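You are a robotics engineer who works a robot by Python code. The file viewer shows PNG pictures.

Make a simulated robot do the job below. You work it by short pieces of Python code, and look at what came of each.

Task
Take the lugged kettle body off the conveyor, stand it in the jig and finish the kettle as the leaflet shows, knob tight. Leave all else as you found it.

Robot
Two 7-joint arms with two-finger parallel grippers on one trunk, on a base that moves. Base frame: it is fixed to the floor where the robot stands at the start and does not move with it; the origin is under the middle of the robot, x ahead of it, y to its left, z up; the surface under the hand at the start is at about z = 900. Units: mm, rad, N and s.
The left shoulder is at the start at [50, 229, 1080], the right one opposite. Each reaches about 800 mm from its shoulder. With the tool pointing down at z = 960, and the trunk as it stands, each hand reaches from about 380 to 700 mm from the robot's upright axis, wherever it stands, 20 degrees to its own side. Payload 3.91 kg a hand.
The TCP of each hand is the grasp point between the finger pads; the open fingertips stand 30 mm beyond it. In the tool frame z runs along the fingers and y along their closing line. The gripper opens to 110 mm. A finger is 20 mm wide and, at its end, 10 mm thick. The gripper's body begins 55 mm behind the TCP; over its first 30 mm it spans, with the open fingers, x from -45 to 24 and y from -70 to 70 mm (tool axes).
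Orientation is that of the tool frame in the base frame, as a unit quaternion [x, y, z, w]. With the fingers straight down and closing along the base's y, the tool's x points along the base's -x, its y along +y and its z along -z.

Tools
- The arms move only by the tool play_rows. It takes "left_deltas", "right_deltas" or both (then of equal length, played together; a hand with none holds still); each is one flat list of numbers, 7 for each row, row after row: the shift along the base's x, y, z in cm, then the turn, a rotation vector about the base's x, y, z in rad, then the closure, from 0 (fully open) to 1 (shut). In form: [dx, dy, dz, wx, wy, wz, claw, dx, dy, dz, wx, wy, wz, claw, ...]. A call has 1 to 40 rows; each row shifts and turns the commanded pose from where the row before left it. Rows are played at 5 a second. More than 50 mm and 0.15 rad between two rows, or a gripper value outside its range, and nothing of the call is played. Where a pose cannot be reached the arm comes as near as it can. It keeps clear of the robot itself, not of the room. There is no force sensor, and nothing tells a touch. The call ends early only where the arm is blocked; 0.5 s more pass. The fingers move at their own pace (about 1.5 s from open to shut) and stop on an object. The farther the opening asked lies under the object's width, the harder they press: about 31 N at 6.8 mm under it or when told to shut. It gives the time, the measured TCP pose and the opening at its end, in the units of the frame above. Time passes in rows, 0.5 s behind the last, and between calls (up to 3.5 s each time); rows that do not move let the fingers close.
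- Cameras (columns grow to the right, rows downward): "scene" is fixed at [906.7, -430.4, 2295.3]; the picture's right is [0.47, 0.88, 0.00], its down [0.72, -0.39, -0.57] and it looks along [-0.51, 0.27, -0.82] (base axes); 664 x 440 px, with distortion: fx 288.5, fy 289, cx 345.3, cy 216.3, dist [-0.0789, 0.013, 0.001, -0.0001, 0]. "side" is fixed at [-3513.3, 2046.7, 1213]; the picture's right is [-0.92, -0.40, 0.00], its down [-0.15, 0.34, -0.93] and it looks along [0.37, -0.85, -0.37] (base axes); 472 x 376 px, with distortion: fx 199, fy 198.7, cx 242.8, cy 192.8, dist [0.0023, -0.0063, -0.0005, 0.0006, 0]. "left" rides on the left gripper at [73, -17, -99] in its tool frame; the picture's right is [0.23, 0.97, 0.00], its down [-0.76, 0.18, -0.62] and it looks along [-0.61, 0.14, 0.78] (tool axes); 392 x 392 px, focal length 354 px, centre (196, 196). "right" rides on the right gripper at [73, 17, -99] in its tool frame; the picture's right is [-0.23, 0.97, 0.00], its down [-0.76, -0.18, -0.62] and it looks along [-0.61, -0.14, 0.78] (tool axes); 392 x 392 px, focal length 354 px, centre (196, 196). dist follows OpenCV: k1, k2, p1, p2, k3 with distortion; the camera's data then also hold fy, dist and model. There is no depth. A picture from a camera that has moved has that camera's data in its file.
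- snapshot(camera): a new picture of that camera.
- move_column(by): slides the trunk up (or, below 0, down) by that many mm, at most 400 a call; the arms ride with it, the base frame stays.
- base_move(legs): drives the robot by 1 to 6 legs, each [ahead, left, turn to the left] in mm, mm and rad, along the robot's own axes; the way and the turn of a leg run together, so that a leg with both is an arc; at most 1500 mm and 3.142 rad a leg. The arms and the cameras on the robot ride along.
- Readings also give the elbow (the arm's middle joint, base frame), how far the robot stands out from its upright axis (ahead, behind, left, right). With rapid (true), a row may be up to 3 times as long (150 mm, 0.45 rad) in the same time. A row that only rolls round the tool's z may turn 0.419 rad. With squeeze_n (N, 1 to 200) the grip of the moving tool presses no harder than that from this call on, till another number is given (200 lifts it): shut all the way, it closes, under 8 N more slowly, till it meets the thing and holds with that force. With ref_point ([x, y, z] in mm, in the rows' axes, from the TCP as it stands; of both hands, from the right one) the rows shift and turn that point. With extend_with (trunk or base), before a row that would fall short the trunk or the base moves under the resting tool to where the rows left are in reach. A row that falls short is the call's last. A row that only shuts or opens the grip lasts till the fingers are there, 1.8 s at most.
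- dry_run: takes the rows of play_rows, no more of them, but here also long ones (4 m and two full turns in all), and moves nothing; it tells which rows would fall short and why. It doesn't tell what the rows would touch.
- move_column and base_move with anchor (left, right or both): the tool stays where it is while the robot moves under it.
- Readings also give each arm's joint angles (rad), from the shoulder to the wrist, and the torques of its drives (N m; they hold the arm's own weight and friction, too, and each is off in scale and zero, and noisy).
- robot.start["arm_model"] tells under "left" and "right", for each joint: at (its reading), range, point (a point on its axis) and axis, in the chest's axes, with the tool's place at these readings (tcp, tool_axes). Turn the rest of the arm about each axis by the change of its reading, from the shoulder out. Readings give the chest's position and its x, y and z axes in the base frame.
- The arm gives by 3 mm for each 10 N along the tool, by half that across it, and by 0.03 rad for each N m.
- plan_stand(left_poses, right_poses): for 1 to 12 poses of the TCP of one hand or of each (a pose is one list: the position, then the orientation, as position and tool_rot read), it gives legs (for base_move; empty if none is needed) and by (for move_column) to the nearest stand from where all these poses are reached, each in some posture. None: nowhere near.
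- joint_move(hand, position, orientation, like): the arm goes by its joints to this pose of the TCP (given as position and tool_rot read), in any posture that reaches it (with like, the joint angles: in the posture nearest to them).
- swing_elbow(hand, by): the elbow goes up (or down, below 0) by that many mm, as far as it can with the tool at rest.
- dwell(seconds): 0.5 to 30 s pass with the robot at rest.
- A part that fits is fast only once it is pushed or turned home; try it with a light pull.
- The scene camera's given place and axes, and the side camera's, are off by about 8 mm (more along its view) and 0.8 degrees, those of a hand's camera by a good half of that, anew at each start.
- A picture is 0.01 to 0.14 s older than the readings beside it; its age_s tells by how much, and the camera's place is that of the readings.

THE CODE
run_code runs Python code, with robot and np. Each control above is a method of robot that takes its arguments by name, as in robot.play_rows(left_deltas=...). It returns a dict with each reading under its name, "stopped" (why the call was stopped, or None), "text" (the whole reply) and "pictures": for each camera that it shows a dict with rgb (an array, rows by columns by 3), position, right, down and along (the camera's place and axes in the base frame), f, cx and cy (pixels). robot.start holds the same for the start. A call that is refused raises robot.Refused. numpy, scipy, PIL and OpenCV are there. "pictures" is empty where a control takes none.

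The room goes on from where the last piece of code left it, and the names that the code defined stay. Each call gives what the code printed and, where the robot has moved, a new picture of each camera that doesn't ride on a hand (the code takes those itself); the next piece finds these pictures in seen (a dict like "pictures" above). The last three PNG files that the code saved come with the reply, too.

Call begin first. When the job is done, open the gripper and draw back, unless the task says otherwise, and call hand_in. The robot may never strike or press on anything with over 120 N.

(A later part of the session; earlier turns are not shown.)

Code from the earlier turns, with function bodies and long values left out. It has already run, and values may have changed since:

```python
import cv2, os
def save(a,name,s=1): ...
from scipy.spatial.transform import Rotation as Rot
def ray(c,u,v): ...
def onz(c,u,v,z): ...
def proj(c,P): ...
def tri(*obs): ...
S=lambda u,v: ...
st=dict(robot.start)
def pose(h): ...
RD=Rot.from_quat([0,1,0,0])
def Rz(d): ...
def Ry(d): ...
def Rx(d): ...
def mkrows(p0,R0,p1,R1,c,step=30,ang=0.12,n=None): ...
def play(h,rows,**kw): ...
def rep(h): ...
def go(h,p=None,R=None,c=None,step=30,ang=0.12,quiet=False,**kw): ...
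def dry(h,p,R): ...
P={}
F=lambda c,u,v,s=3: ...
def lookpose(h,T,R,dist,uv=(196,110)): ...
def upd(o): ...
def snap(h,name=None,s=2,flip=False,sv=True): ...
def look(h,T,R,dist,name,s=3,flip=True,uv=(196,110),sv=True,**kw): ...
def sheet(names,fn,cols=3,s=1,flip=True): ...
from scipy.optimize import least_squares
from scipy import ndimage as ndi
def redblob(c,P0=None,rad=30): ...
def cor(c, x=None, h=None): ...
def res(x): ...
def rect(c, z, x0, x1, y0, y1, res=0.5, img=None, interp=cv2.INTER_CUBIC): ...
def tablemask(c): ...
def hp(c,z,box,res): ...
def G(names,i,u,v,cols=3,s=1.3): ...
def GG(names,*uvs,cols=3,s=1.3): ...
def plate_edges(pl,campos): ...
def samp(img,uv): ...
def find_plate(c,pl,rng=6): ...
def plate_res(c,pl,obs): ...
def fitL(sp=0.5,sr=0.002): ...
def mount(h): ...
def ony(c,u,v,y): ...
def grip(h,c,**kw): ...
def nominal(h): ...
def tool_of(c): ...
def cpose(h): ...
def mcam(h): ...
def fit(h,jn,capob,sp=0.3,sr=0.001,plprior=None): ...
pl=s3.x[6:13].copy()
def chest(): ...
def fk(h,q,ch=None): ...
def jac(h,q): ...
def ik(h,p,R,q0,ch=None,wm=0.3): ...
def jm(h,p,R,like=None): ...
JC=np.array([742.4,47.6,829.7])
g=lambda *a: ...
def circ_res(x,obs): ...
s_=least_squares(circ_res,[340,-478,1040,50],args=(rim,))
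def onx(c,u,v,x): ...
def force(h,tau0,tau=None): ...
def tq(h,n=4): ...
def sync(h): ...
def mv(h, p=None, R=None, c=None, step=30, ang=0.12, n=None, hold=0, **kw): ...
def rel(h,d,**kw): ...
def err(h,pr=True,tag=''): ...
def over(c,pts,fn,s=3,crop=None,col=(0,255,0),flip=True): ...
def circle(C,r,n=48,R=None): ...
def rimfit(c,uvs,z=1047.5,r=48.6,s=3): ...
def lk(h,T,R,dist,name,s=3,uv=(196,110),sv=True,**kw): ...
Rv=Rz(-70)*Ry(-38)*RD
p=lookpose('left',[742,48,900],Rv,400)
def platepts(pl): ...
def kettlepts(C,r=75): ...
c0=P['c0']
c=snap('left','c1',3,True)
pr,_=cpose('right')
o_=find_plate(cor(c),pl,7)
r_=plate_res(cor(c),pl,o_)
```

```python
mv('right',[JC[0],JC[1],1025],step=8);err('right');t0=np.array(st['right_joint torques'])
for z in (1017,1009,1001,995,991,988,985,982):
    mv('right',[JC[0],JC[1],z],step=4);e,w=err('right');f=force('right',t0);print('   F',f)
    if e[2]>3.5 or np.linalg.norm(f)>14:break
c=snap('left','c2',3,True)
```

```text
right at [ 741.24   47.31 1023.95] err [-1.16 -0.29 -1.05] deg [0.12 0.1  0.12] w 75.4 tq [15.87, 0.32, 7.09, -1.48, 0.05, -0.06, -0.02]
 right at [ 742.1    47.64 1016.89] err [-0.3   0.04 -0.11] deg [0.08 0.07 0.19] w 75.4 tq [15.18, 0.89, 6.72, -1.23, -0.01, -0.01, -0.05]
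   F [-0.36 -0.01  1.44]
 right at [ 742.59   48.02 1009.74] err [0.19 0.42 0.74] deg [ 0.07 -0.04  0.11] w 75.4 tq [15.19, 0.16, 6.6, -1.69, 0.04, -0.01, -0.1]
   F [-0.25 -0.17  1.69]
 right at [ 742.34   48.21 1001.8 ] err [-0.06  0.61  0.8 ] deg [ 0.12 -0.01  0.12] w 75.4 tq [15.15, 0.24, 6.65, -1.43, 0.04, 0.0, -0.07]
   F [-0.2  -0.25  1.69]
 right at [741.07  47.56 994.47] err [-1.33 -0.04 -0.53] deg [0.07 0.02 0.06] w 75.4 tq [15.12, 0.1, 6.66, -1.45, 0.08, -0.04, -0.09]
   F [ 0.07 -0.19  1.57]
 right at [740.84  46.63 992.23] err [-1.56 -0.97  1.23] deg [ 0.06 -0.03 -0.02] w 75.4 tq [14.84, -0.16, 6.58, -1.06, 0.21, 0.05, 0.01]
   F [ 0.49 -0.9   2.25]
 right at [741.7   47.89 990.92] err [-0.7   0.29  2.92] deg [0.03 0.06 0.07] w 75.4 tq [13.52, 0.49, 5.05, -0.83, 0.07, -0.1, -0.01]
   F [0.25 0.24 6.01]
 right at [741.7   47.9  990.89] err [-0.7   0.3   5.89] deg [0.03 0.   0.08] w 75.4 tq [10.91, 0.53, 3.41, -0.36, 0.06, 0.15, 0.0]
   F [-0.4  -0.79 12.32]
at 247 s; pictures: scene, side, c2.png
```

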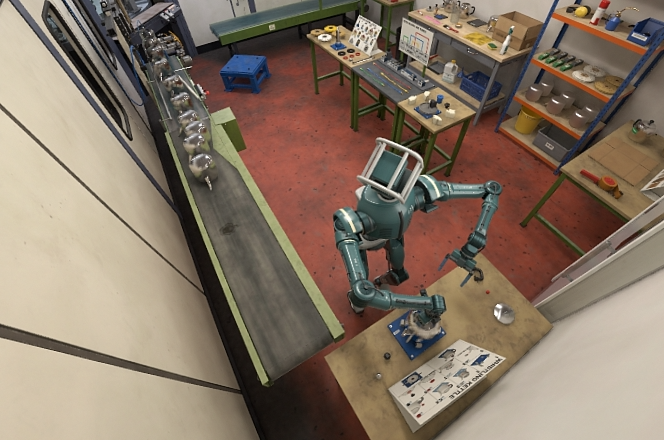

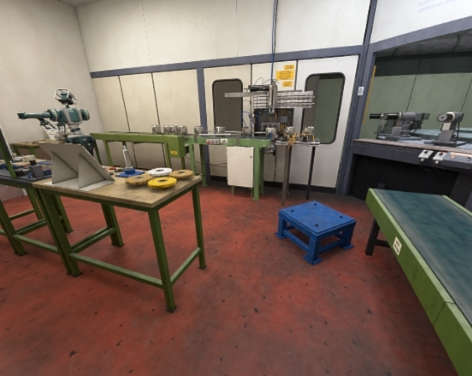

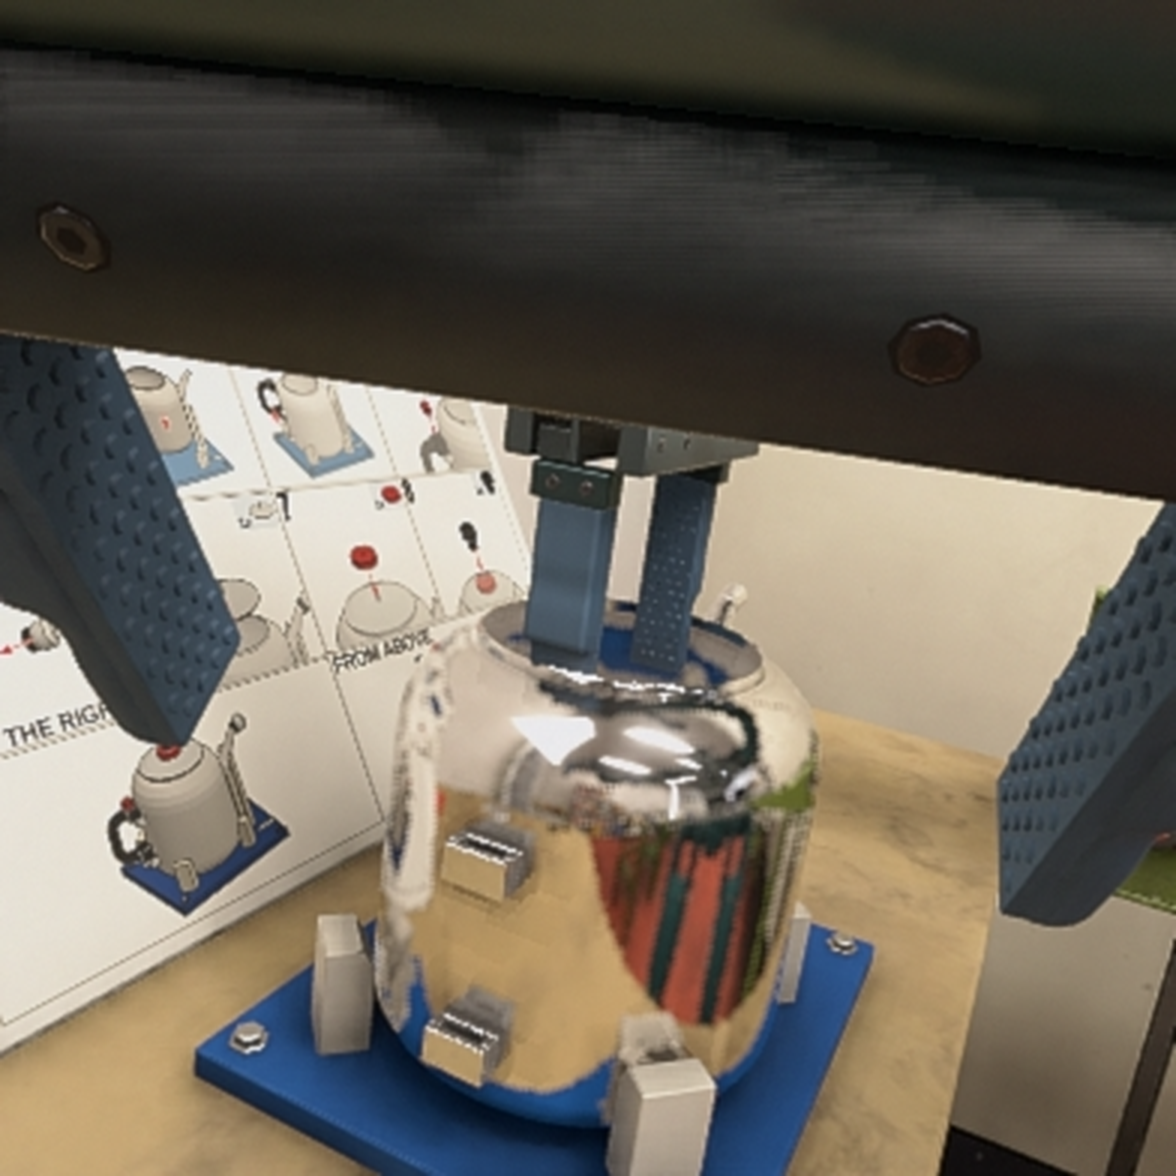

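```python
mv('right',[JC[0],JC[1],989.5],step=4);grip('right',.55);err('right')
rel('right',[0,0,70],step=15)
mv('right',[700,-60,1110],RD,c=0)
SP=np.array([752,-70,965])
lk('right',SP,Ry(-35)*RD,240,'d0');rep('right')
lk('right',SP,Rz(45)*Ry(-25)*RD,240,'d1');rep('right')
lk('right',SP,Rz(94)*Ry(-10)*RD,240,'d2');rep('right')
```

```text
right width 49.4
 right at [741.14  47.67 990.89] err [-1.26  0.07  1.39] deg [ 0.06 -0.08  0.09] w 49.4 tq [13.98, 0.7, 5.58, -0.98, 0.12, -0.04, -0.03]
right p [ 662.8  -62.8 1047. ] x [-0.82  0.   -0.57] y [0. 1. 0.] z [ 0.57 -0.   -0.82] w 109.9 q [ 1.86  0.89 -1.95  2.35  0.97 -1.29  1.58] t 255.4
right p [ 694.8 -117.1 1061.8] x [-0.64 -0.64 -0.43] y [-0.71  0.7   0.  ] z [ 0.3   0.3  -0.91] w 109.9 q [ 1.94  1.11 -1.96  2.03  1.65 -1.01  0.09] t 257.2
right p [ 747.9 -116.  1078. ] x [ 0.07 -0.98 -0.18] y [-1.   -0.07  0.  ] z [-0.01  0.18 -0.98] w 109.9 q [ 1.87  0.79 -1.87  1.53  1.93 -1.39 -0.96] t 259.4
at 259 s; pictures: scene, side, d0.png, d1.png, d2.png
```

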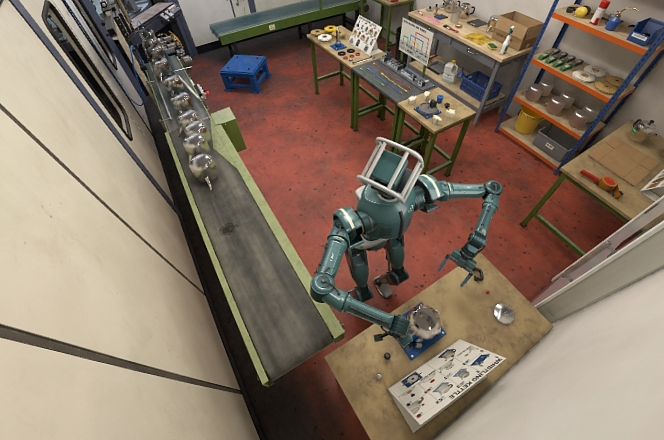

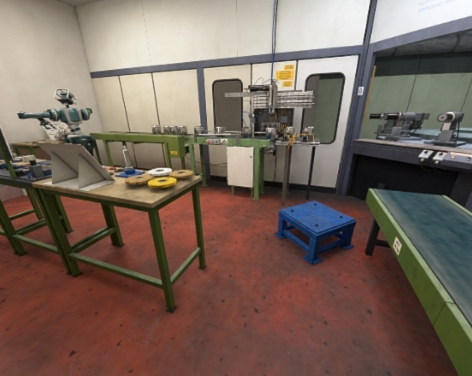

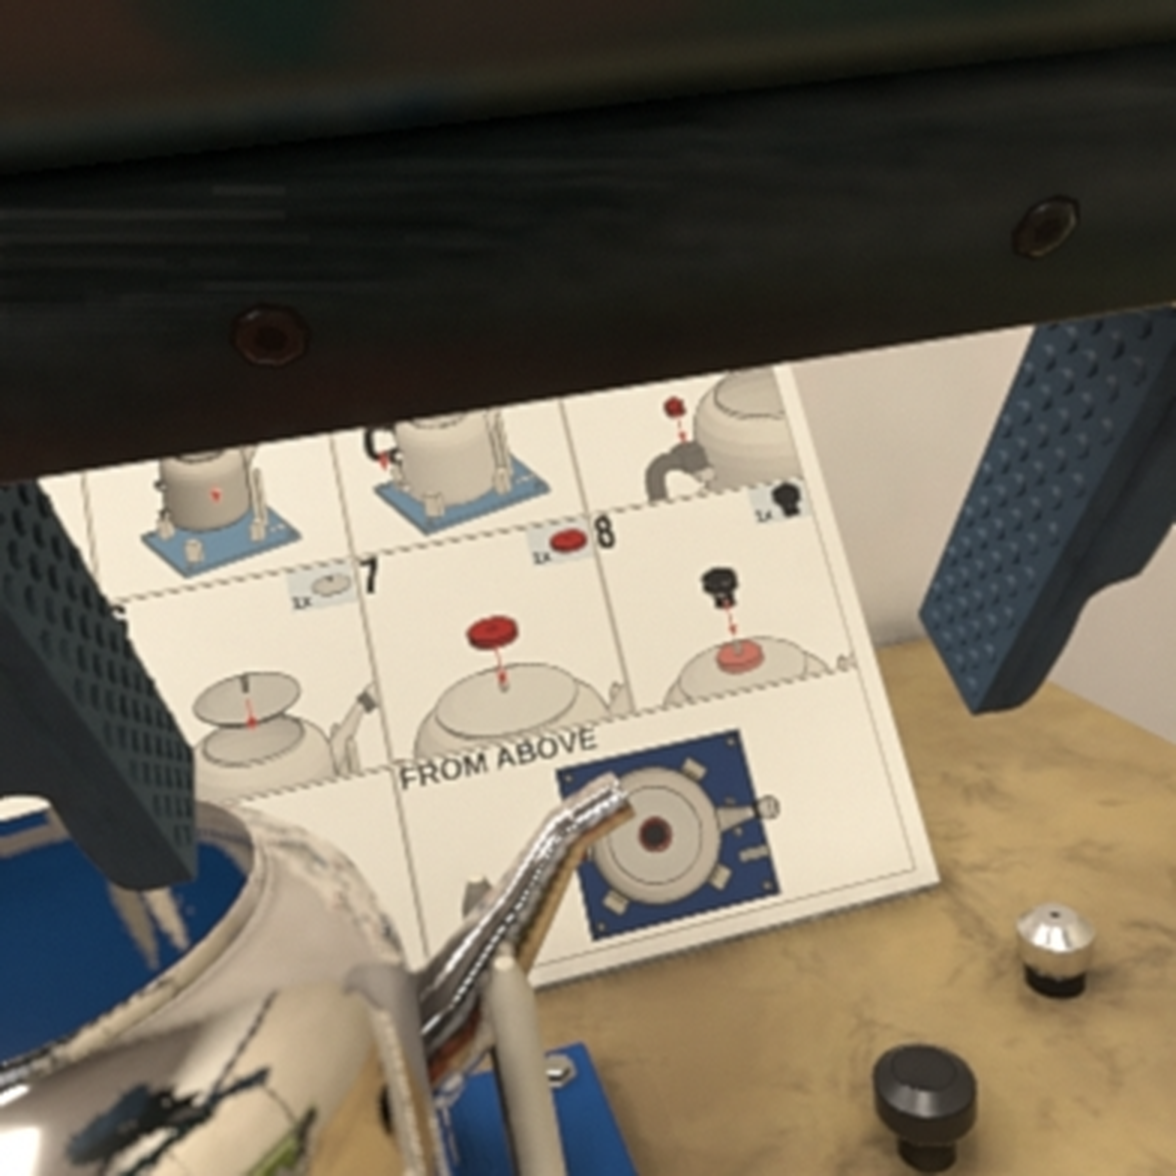

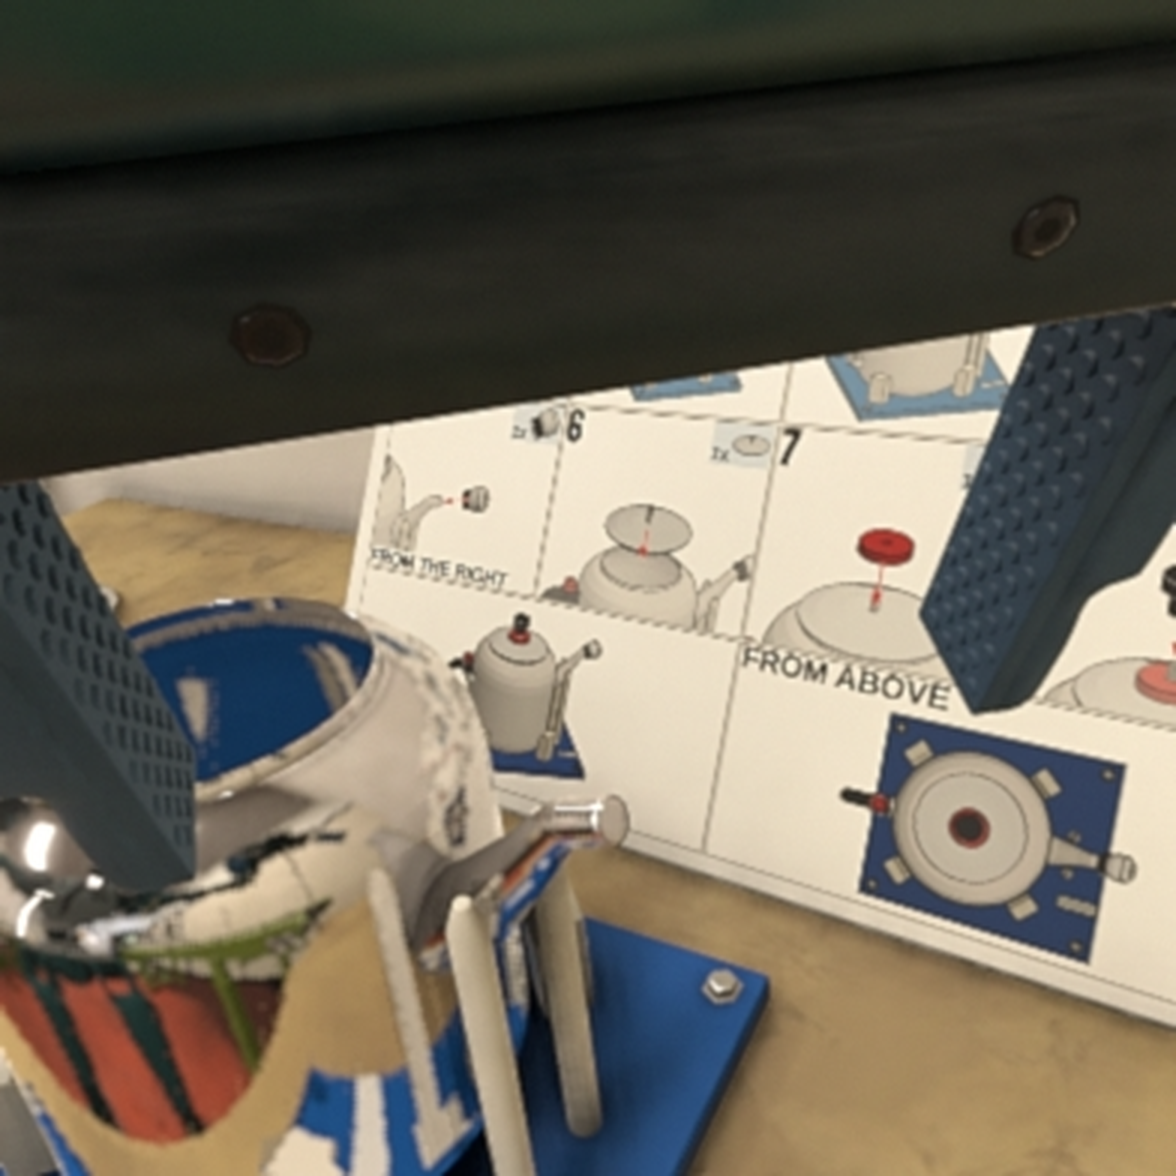

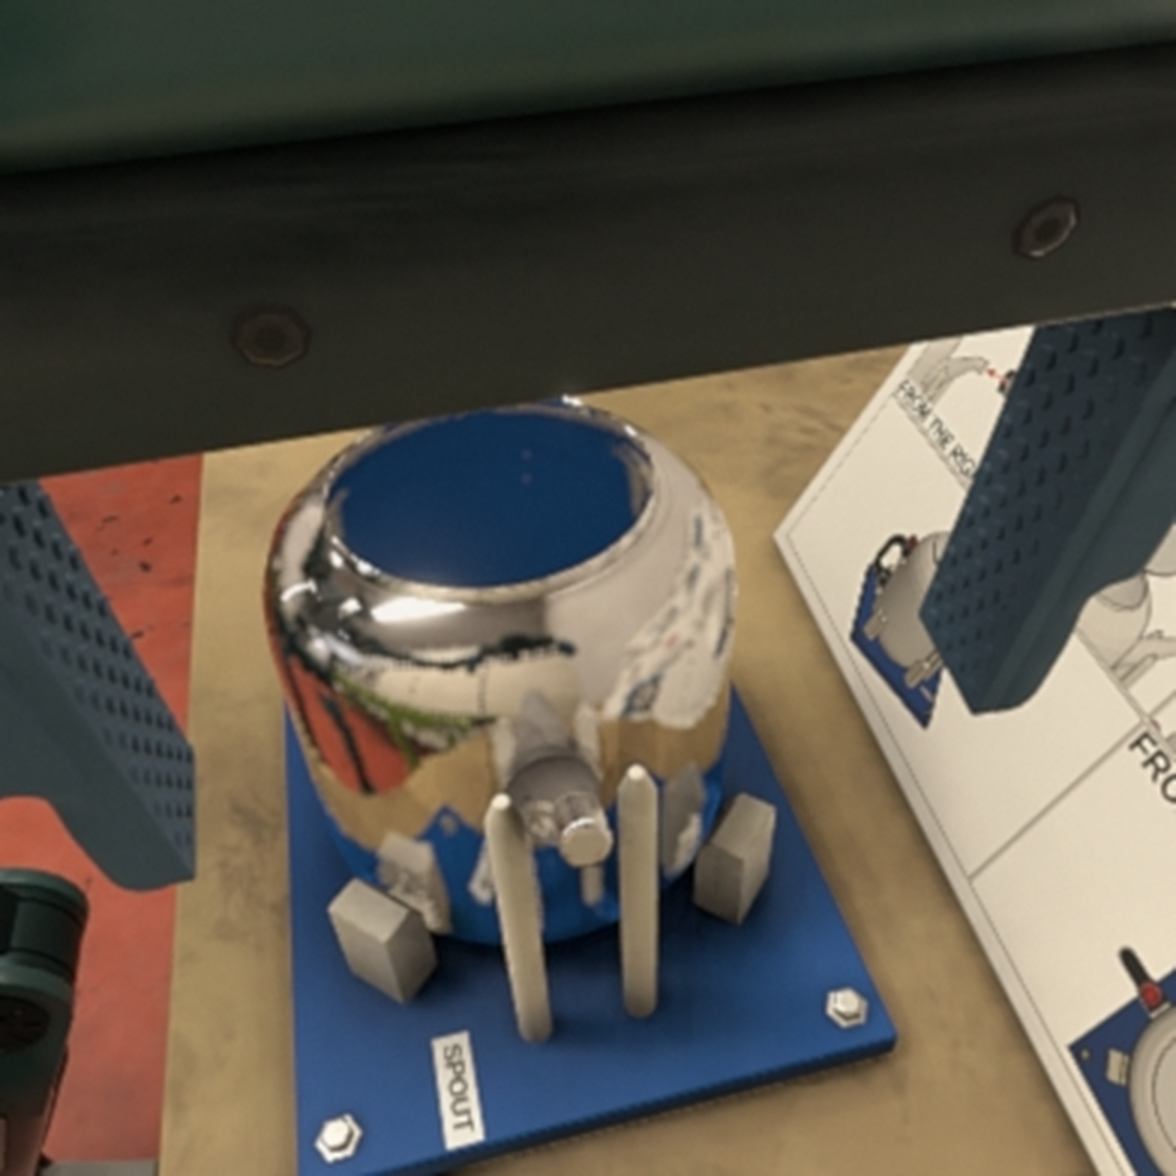

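```python
def platecheck(n):
    c=cor(P[n]);o_=find_plate(c,pl,7)
    if len(o_)==0: print(n,'none');return
    r_=plate_res(c,pl,o_);print(n,[(k,round(float(r_[o_[:,0]==k].mean()),1),int((o_[:,0]==k).sum())) for k in range(4) if (o_[:,0]==k).any()])
for n in ('d1','d2','c2','j3','j7'):platecheck(n)
print('post near',tri(F(cor(P['d0']),505,963),F(cor(P['d1']),461,902),F(cor(P['d2']),502,801)))
print('tip',tri(F(cor(P['d0']),623,791),F(cor(P['d1']),615,822),F(cor(P['d2']),583,843)))
an=['a4','a5','a6','a7','a8','a9']
ims=[rect(cor(P[n]),840,610,750,430,570,0.25) for n in an]
save(np.vstack([np.hstack(ims[:3]),np.hstack(ims[3:])]),'s.png')
```

```text
d1 [(0, 0.3, 6), (3, -0.9, 8)]
d2 [(0, 0.4, 11), (1, -0.5, 16), (3, -0.4, 15)]
c2 [(0, 0.3, 3), (1, -0.3, 14), (2, -1.0, 7), (3, -1.3, 3)]
j3 [(0, -0.4, 21), (1, 0.0, 19), (2, -0.0, 10), (3, -0.1, 9)]
j7 [(0, -0.1, 14), (1, -0.0, 13), (2, -0.1, 18), (3, -0.6, 15)]
post near (array([732.93, -45.69, 950.55]), array([0.09, 0.26, 0.29]))
tip (array([749.77, -78.82, 974.54]), array([0.84, 0.8 , 0.3 ]))
at 259 s; pictures: s.png
```

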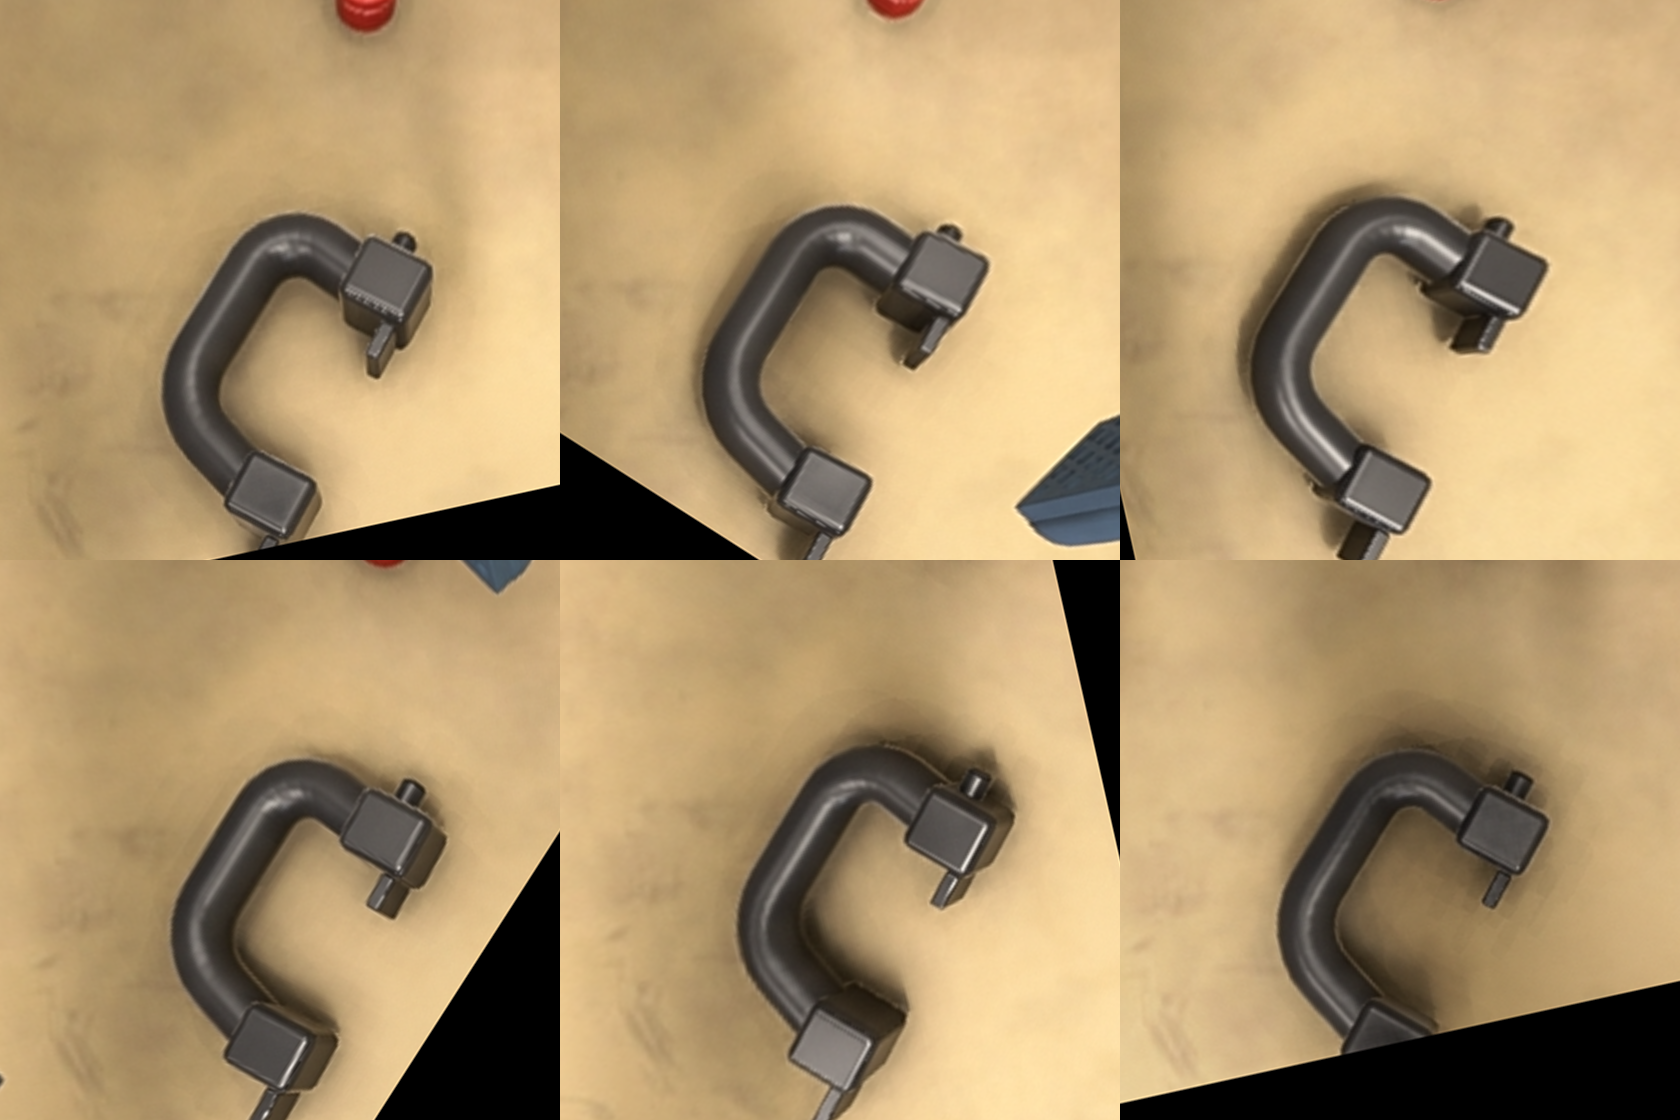

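```python
def sdbox(Q,c,h,r=0.):
    q=np.abs(Q-np.array(c))-(np.array(h)-r);return np.linalg.norm(np.maximum(q,0),axis=-1)+np.minimum(q.max(-1),0)-r
def sdcyl(Q,c,rad,z0,z1,r=0.):
    d=np.stack([np.hypot(Q[...,0]-c[0],Q[...,1]-c[1])-rad+r,np.abs(Q[...,2]-(z0+z1)/2)-(z1-z0)/2+r],-1)
    return np.linalg.norm(np.maximum(d,0),axis=-1)+np.minimum(d.max(-1),0)-r
def sdpoly(Q,pts,rad):
    best=None
    for a,b in zip(pts[:-1],pts[1:]):
        ab=b-a;t=np.clip(((Q-a)@ab)/(ab@ab),0,1);d=np.linalg.norm(Q-a-t[...,None]*ab,axis=-1)
        best=d if best is None else np.minimum(best,d)
    return best-rad
# handle frame: x = t (side, toward the far side), y = r (outward), z = u; origin: upper tongue root
HN=['br','bt','bu','bc','S','tt','tw','L1','L2','pr','pl','pc','tr','R','u0','u1','u2','u3','k0','k1']
HP=dict(br=9,bt=10,bu=9,bc=4,S=62,tt=1.8,tw=6,L1=10,L2=14,pr=3,pl=7,pc=3,tr=7,R=32.6,u0=9,u1=-4,u2=-32,u3=-52,k0=20,k1=18)
def hpath(m):
    def bez(a,b,c): t=np.linspace(0,1,5)[:,None];return (1-t)**2*np.array(a)+2*t*(1-t)*np.array(b)+t*t*np.array(c)
    R_=m['R'];top=bez([0,m['k0'],m['u0']+m.get('d0',0)],[0,R_,m['u0']+m.get('e0',0)],[0,R_,m['u1']]);bot=bez([0,R_,m['u2']],[0,R_,m['u3']+m.get('e1',6)],[0,m['k1'],m['u3']+m.get('d1',3)])
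    return np.r_[[[0,m['bc']+5,m['u0']]],top,bot,[[0,m['bc']+5,m['u3']]]]
def sdhandle(Q,m):
    d=sdpoly(Q,hpath(m),m['tr'])
    for z,L in((0,m['L1']),(-m['S'],m['L2'])):
        d=np.minimum(d,sdbox(Q,[0,m['bc'],z+m['bu']],[m['bt'],m['br'],m['bu']],1.5))
        d=np.minimum(d,sdbox(Q,[0,0,z-L/2+1],[m['tw'],m['tt'],L/2+1],.4))
    return np.minimum(d,sdcyl(Q,[0,m['pc']],m['pr'],m['bu'],2*m['bu']+m['pl'],.4))
def rays(c,uv):
    x=(uv[:,0]-c['cx'])/c['f'];y=(uv[:,1]-c['cy'])/c['f']
    d=c['along']+x[:,None]*c['right']+y[:,None]*c['down'];return d/np.linalg.norm(d,axis=1)[:,None]
def silres(sd,cam,D,p,R,ctr,span=50,n=34):
    o=R.inv().apply(cam-p);Dl=R.inv().apply(D);t0=(np.array(ctr)-o)@Dl.T
    T=t0[:,None]+np.linspace(-span,span,n);stp=2*span/(n-1)
    for it in range(3):
        d=sd(o+T[...,None]*Dl[:,None]);i=d.argmin(1);tb=T[np.arange(len(T)),i];best=d.min(1)
        T=tb[:,None]+np.linspace(-stp,stp,7);stp/=3
    return best
def contour(field,level,seed=None,sub=3,minlen=30):
    f=cv2.resize(field.astype(np.float32),None,fx=4,fy=4,interpolation=cv2.INTER_CUBIC);m=(f>level)
    if seed is not None:
        lab,n=ndi.label(m);ids=[lab[int((v+.5)*4),int((u+.5)*4)] for u,v in np.atleast_2d(seed) if 0<=u<391 and 0<=v<391]
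        m=np.isin(lab,[i for i in ids if i]);m=ndi.binary_fill_holes(m)
    cs,_=cv2.findContours(m.astype(np.uint8),cv2.RETR_EXTERNAL,cv2.CHAIN_APPROX_NONE)
    pts=np.concatenate([c_[:,0] for c_ in cs if len(c_)>minlen]).astype(float);pts=(pts+.5)/4-.5
    pts=pts[(pts>1.5).all(1)&(pts<389.5).all(1)]
    return pts[::4*sub]
def Hlying(x): return np.array([x[0],x[1],x[2]]),Rz(x[3])*Rot.from_matrix(np.array([[0,0,1],[0,1,0],[-1,0,0.]]))*Rot.from_rotvec([0,np.radians(x[4]),np.radians(x[5])])
hx=np.array([672,474.4,830,-28.6,0,0.]);HP.update(d0=0,e0=0,d1=3,e1=6);HN=list(HP)
hob=[]
for n in an+['a2']:
    c=cor(P[n]);a=c['rgb'].astype(float);f=(a[...,0]-a[...,2])
    p,R=Hlying(hx);seed=proj(c,p+R.apply([0,32,-18]))
    uv=contour(-f,-42,seed,3)
    if n=='a2':uv=uv[uv[:,0]>62]
    hob.append((n,c,uv,rays(c,uv)));print(n,len(uv))
def res(x):
    m=dict(zip(HN,x[6:]));p,R=Hlying(x)
    return np.r_[np.concatenate([silres(lambda Q:sdhandle(Q,m),c['position'],D,p,R,[0,12,-25]) for n,c,uv,D in hob])/.4,(x[6:]-x0[6:])/4,x[4:6]/1,(x[2]-m['bt']-820)/.4]
x0=np.r_[hx,[HP[k] for k in HN]]
s_=least_squares(res,x0,loss='soft_l1',diff_step=None,x_scale=1,max_nfev=25)
hx=s_.x[:6].copy();HM=dict(zip(HN,s_.x[6:]));print(hx,{k:round(v,1) for k,v in HM.items()},np.abs(s_.fun).mean()*.4)
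```

```text
a4 153
a5 177
Traceback (most recent call last):
  File "code43", line 51, in <module>
    uv=contour(-f,-42,seed,3)
  File "code43", line 42, in contour
    pts=np.concatenate([c_[:,0] for c_ in cs if len(c_)>minlen]).astype(float);pts=(pts+.5)/4-.5
        ~~~~~~~~~~~~~~^^^^^^^^^^^^^^^^^^^^^^^^^^^^^^^^^^^^^^^^^^
ValueError: need at least one array to concatenate
at 259 s; pictures: none, as the robot has not moved
```

```python
hob=[]
for n in an:
    c=cor(P[n]);a=c['rgb'].astype(float);f=(a[...,0]-a[...,2])
    p,R=Hlying(hx);seed=proj(c,p+R.apply([[0,32,-18],[0,4,9],[0,4,-53]]))
    uv=contour(-f,-38,seed,3)
    hob.append((n,c,uv,rays(c,uv)));print(n,len(uv),seed.ravel())
def res(x):
    m=dict(zip(HN,x[6:]));p,R=Hlying(x)
    return np.r_[np.concatenate([silres(lambda Q:sdhandle(Q,m),c['position'],D,p,R,[0,12,-25],30,21) for n,c,uv,D in hob])/.4,(x[6:]-x0[6:])/4,x[4:6]/1,(x[2]-m['bt']-820)/.4]
x0=np.r_[hx,[HP[k] for k in HN]]
import time;t_=time.time()
s_=least_squares(res,x0,loss='soft_l1',max_nfev=20)
hx=s_.x[:6].copy();HM=dict(zip(HN,s_.x[6:]));print(hx,{k:round(float(v),1) for k,v in HM.items()},np.abs(s_.fun).mean()*.4,time.time()-t_)
def boxedges(c,h,n=8):
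    c=np.array(c,float);h=np.array(h,float);out=[]
    for ax in range(3):
        o=[i for i in range(3) if i!=ax]
        for s1 in(-1,1):
            for s2 in(-1,1):
                Q=np.tile(c,(n,1));Q[:,ax]+=np.linspace(-h[ax],h[ax],n);Q[:,o[0]]+=s1*h[o[0]];Q[:,o[1]]+=s2*h[o[1]];out.append(Q)
    return np.concatenate(out)
def handlepts(m,p,R,blocks=True):
    o=[hpath(m),circle([0,m['pc'],2*m['bu']+m['pl']],m['pr'],12)]
    for z,L in((0,m['L1']),(-m['S'],m['L2'])):
        if blocks:o.append(boxedges([0,m['bc'],z+m['bu']],[m['bt'],m['br'],m['bu']]))
        o.append(boxedges([0,0,z-L/2],[m['tw'],m['tt'],L/2],5))
    return p+R.apply(np.concatenate(o))
ims=[]
for n,c,uv,D in hob:
    p,R=Hlying(hx);ctr=391-proj(c,p+R.apply([0,12,-25]))[0];u0=int(np.clip(ctr[0]-90,0,212));v0=int(np.clip(ctr[1]-90,0,212))
    ims.append(over(P[n],handlepts(HM,p,R),None,3,(u0,v0,u0+180,v0+180)))
save(np.vstack([np.hstack(ims[:3]),np.hstack(ims[3:])]),'s.png')
```

```text
a4 153 [202.46 101.81 140.73 105.11 206.65  24.55]
a5 176 [180.85  97.99 143.61 138.52 126.35  43.  ]
a6 158 [169.21 113.88 174.36 164.28  99.17 111.24]
a7 190 [216.84 106.35 169.64  65.34 275.13  57.44]
a8 156 [221.04 131.41 221.01  73.41 287.55 133.91]
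a9 145 [205.84  80.63 143.58  85.21 208.17   0.69]
[672.01 472.34 828.15 -28.67  -0.5   -1.1 ] {'br': 8.8, 'bt': 11.5, 'bu': 8.3, 'bc': 5.9, 'S': 61.7, 'tt': 0.4, 'tw': 14.4, 'L1': 10.7, 'L2': 12.7, 'pr': 4.4, 'pl': 6.6, 'pc': 8.6, 'tr': 8.0, 'R': 41.4, 'u0': 7.2, 'u1': -12.3, 'u2': -29.6, 'u3': -48.6, 'k0': 21.7, 'k1': 18.5, 'd0': 3.4, 'e0': 7.2, 'd1': -1.7, 'e1': 3.7} 0.7201657376653726 28.831895351409912
at 259 s; pictures: s.png
```

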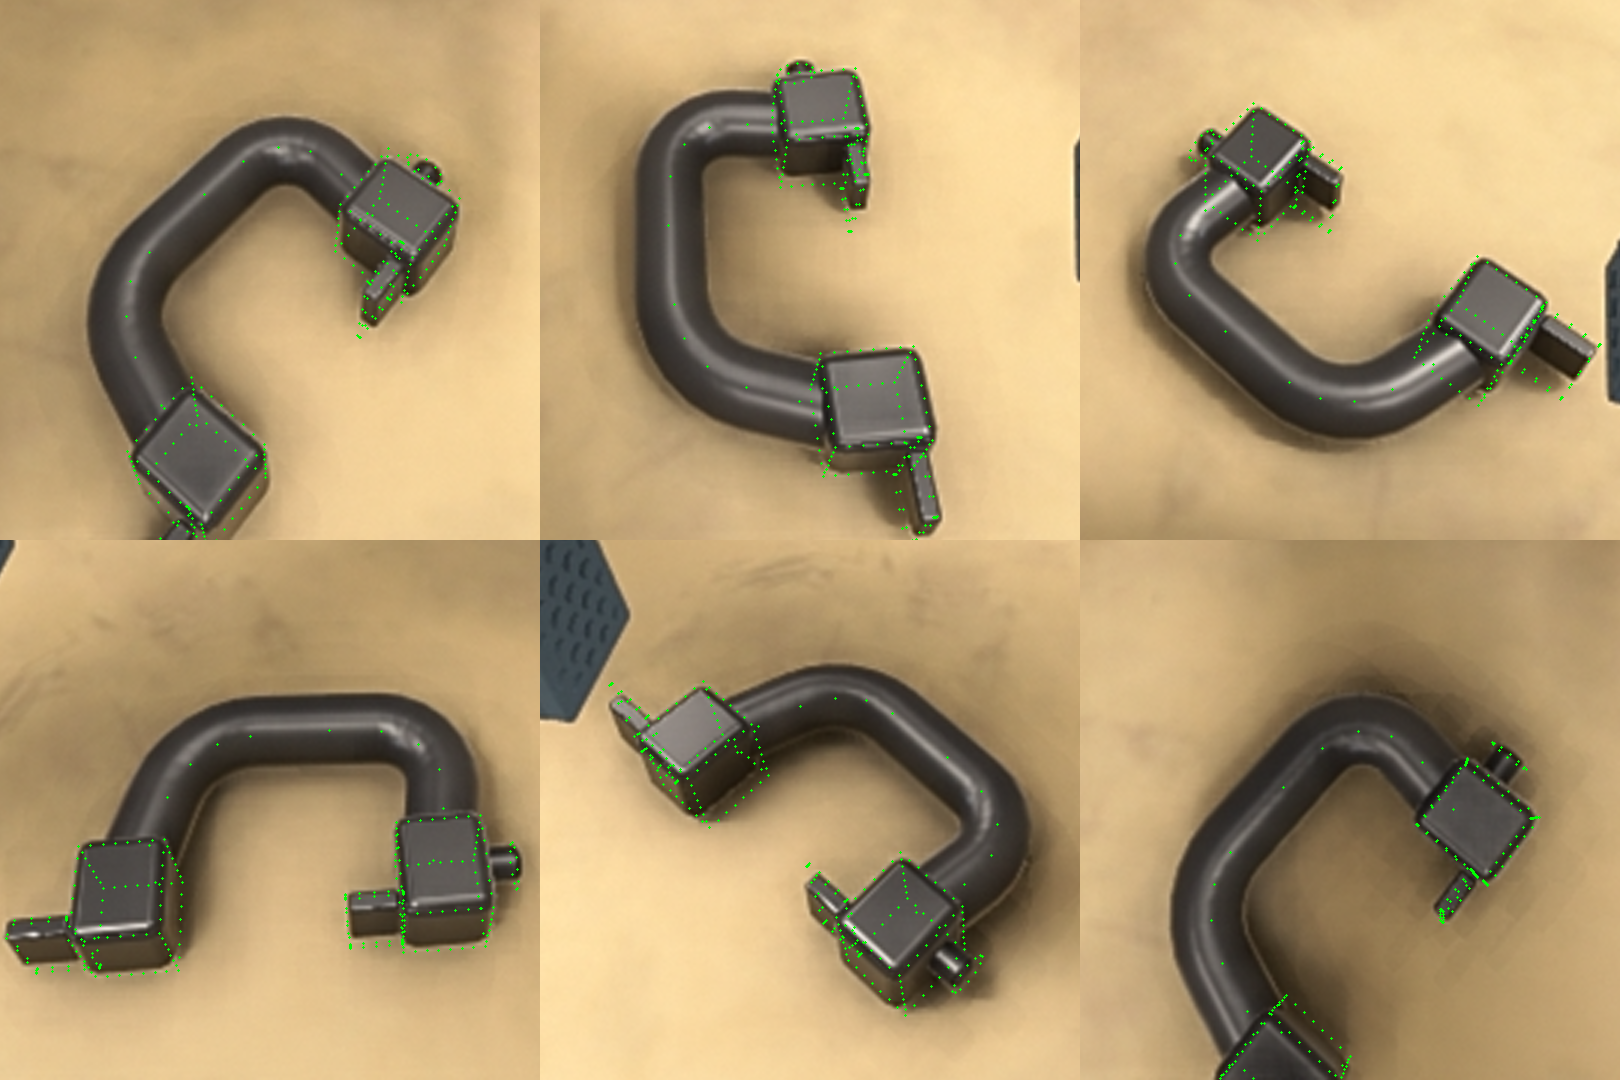

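```python
def snapedge(img,uv,rng=3.0,sign=1,minstep=0):
    # move contour points along their normal to the steepest edge
    t=np.roll(uv,-1,0)-np.roll(uv,1,0);t/=np.linalg.norm(t,axis=1)[:,None]+1e-9;nn=np.stack([-t[:,1],t[:,0]],1)
    s=np.arange(-rng,rng+.01,.2);pts=uv[:,None]+s[None,:,None]*nn[:,None]
    v=ndi.map_coordinates(img,[pts[...,1],pts[...,0]],order=3,mode='nearest')
    g=np.gradient(v,axis=1)*5
    if (v[:,-1]-v[:,0]).mean()*sign<0: g=-g*sign
    else: g=g*sign
    i=g.argmax(1);ok=(i>0)&(i<len(s)-1)&(g.max(1)>minstep)
    return (uv+s[i][:,None]*nn)[ok]
hob=[]
for n in an:
    c=cor(P[n]);a=c['rgb'].astype(float);f=np.minimum((a[...,0]-85)/3,a[...,0]-a[...,2]-18)
    p,R=Hlying(hx);seed=proj(c,p+R.apply([[0,40,-18],[0,4,9],[0,4,-53]]))
    uv=contour(-f,0,seed,2);uv=snapedge(a[...,0],uv,2.4,1,22)
    hob.append((n,c,uv,rays(c,uv)));print(n,len(uv))
HM.update(tt=1.8,tw=6,bt=10,tr=7,pr=3.2);hx[2]=830;hx[4:]=0
x0=np.r_[hx,[HM[k] for k in HN]]
s_=least_squares(res,x0,loss='cauchy',max_nfev=20)
hx=s_.x[:6].copy();HM=dict(zip(HN,s_.x[6:]));print(hx,{k:round(float(v),1) for k,v in HM.items()},np.median(np.abs(s_.fun))*.4)
ims=[]
for n,c,uv,D in hob:
    p,R=Hlying(hx);ctr=391-proj(c,p+R.apply([0,12,-25]))[0];u0=int(np.clip(ctr[0]-90,0,212));v0=int(np.clip(ctr[1]-90,0,212))
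    a=over(P[n],handlepts(HM,p,R),None,3,(u0,v0,u0+180,v0+180)).copy()
    for u,v in uv: cv2.circle(a,(int((391-u-u0+.5)*3),int((391-v-v0+.5)*3)),1,(255,0,0),-1)
    ims.append(a)
save(np.vstack([np.hstack(ims[:3]),np.hstack(ims[3:])]),'s.png')
```

```text
a4 235
a5 266
a6 231
a7 280
a8 178
a9 153
[671.86 472.3  830.89 -28.24   0.02  -3.94] {'br': 9.2, 'bt': 9.4, 'bu': 8.2, 'bc': 5.6, 'S': 61.9, 'tt': 1.4, 'tw': 7.3, 'L1': 10.4, 'L2': 12.5, 'pr': 2.7, 'pl': 7.5, 'pc': 8.1, 'tr': 7.4, 'R': 41.8, 'u0': 8.1, 'u1': -13.5, 'u2': -31.1, 'u3': -53.1, 'k0': 22.1, 'k1': 17.3, 'd0': 2.2, 'e0': 7.6, 'd1': 1.9, 'e1': 7.5} 0.3044900375481331
at 259 s; pictures: s.png
```

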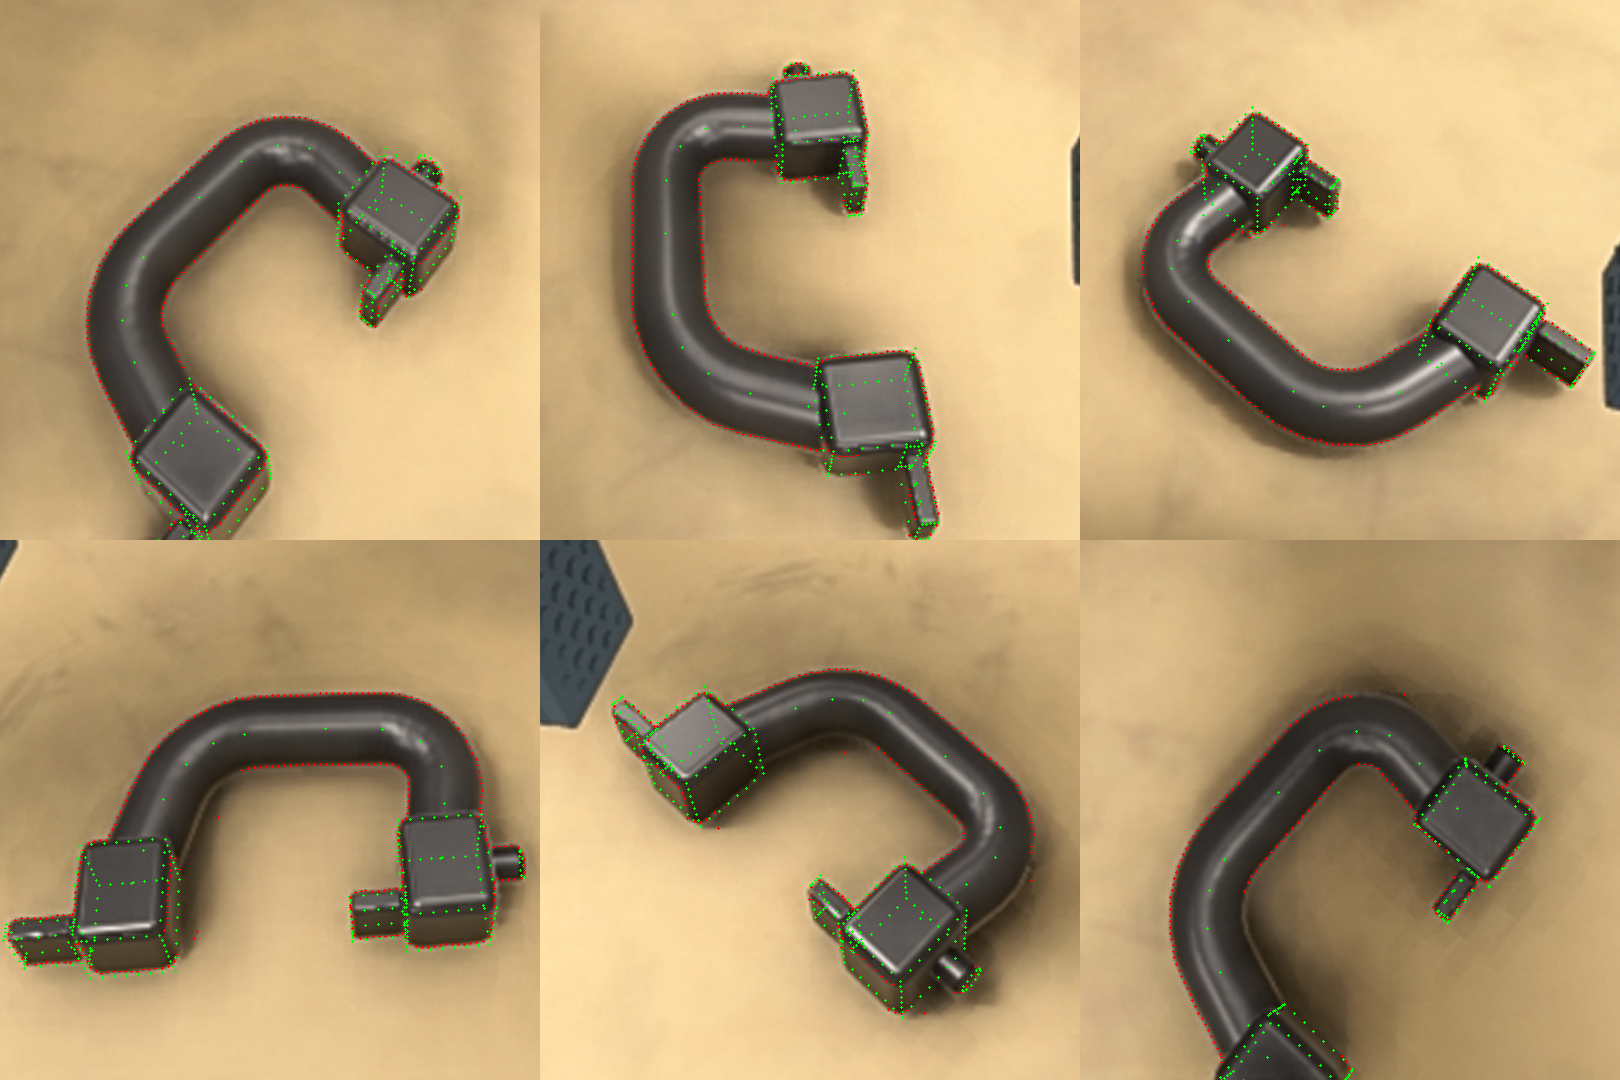

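```python
mv('right',[690,-200,1100],RD)
LU=np.array([735.6,129.4,915])
V=[(Rz(-70)*Ry(-15)*RD,215),(Rz(-30)*Ry(-20)*RD,215),(Rz(-110)*Ry(-15)*RD,215),(Rz(-85)*Ry(-40)*RD,215)]
q=np.array(st['left_joint angles'])
for R,d in V:
    p=lookpose('left',LU,R,d);q,e,m=ik('left',p,R,q);tips=p+R.apply([[0,65,30],[0,-65,30]])
    print(p,q,round(e,1),round(m,2),'tip r',np.hypot(tips[:,0]-742,tips[:,1]-47.6),tips[:,2])
```

```text
[ 718.87  166.15 1003.24] [ 1.5   0.54 -1.59  1.7   1.52 -1.26 -0.06] 0.0 0.75 tip r [139.52 120.73] [974.26 974.26]
[692.63 150.57 999.4 ] [ 1.49  0.52 -1.62  1.92  1.2  -1.29  0.93] 0.0 0.6 tip r [154.33  83.98] [971.2 971.2]
[ 746.4   168.31 1003.24] [ 1.51  0.44 -1.59  1.41  1.74 -1.37 -0.97] 0.0 0.64 tip r [110.73 148.05] [974.26 974.26]
[726.03 202.62 977.96] [ 1.09  0.76 -1.23  1.68  1.68 -1.06 -0.74] 0.0 0.84 tip r [150.21 152.27] [954.98 954.98]
at 263 s; pictures: scene, side
```

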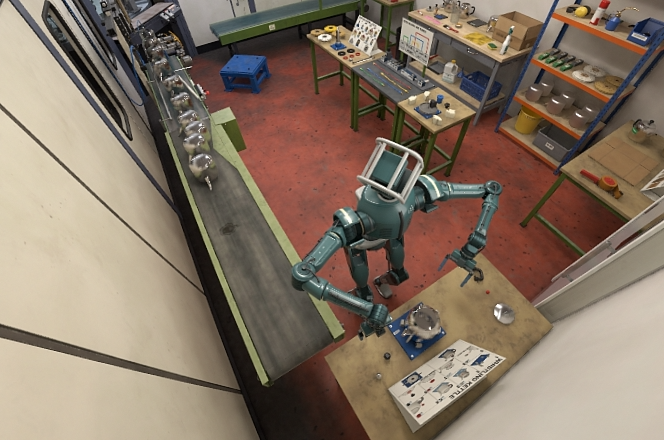

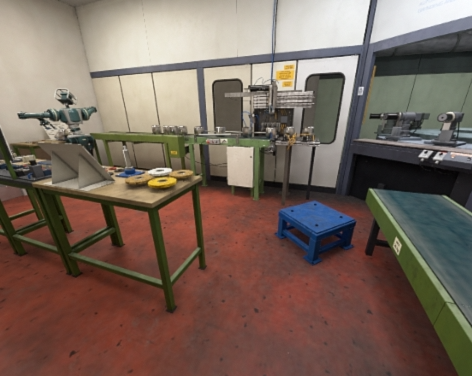

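```python
V[1]=(V[1][0],228)
for i,(R,d) in enumerate(V):
    lk('left',LU,R,d,'e%d'%i,sv=False,step=20);upd(robot.dwell(seconds=.5));snap('left','e%d'%i,sv=False)
def crops(names,T,half=60,s=5,fn='s.png',pts=None,cols=2):
    global CR
    ims=[];CR=[]
    for n in names:
        ctr=391-proj(cor(P[n]),T)[0];u0=int(np.clip(ctr[0]-half,0,392-2*half));v0=int(np.clip(ctr[1]-half,0,392-2*half))
        pp=pts(n) if callable(pts) else pts
        ims.append(over(P[n],pp if pp is not None else [[0,0,-9e4]],None,s,(u0,v0,u0+2*half,v0+2*half)));CR.append((n,u0,v0,s,2*half*s,cols))
    while len(ims)%cols: ims.append(np.zeros_like(ims[0]))
    save(np.vstack([np.hstack(ims[i:i+cols]) for i in range(0,len(ims),cols)]),fn)
def C_(*uvs):
    o=[]
    for u,v in uvs:
        W,cols=CR[0][4:6];n,u0,v0,s,_,_=CR[int(u//W)+cols*int(v//W)]
        o.append((cor(P[n]),391-(u0+(u%W+.5)/s-.5),391-(v0+(v%W+.5)/s-.5)))
    return o
en=['e%d'%i for i in range(4)]
crops(en,[735.6,129.4,905],70,5)
```

```text
at 273 s; pictures: scene, side, s.png
```

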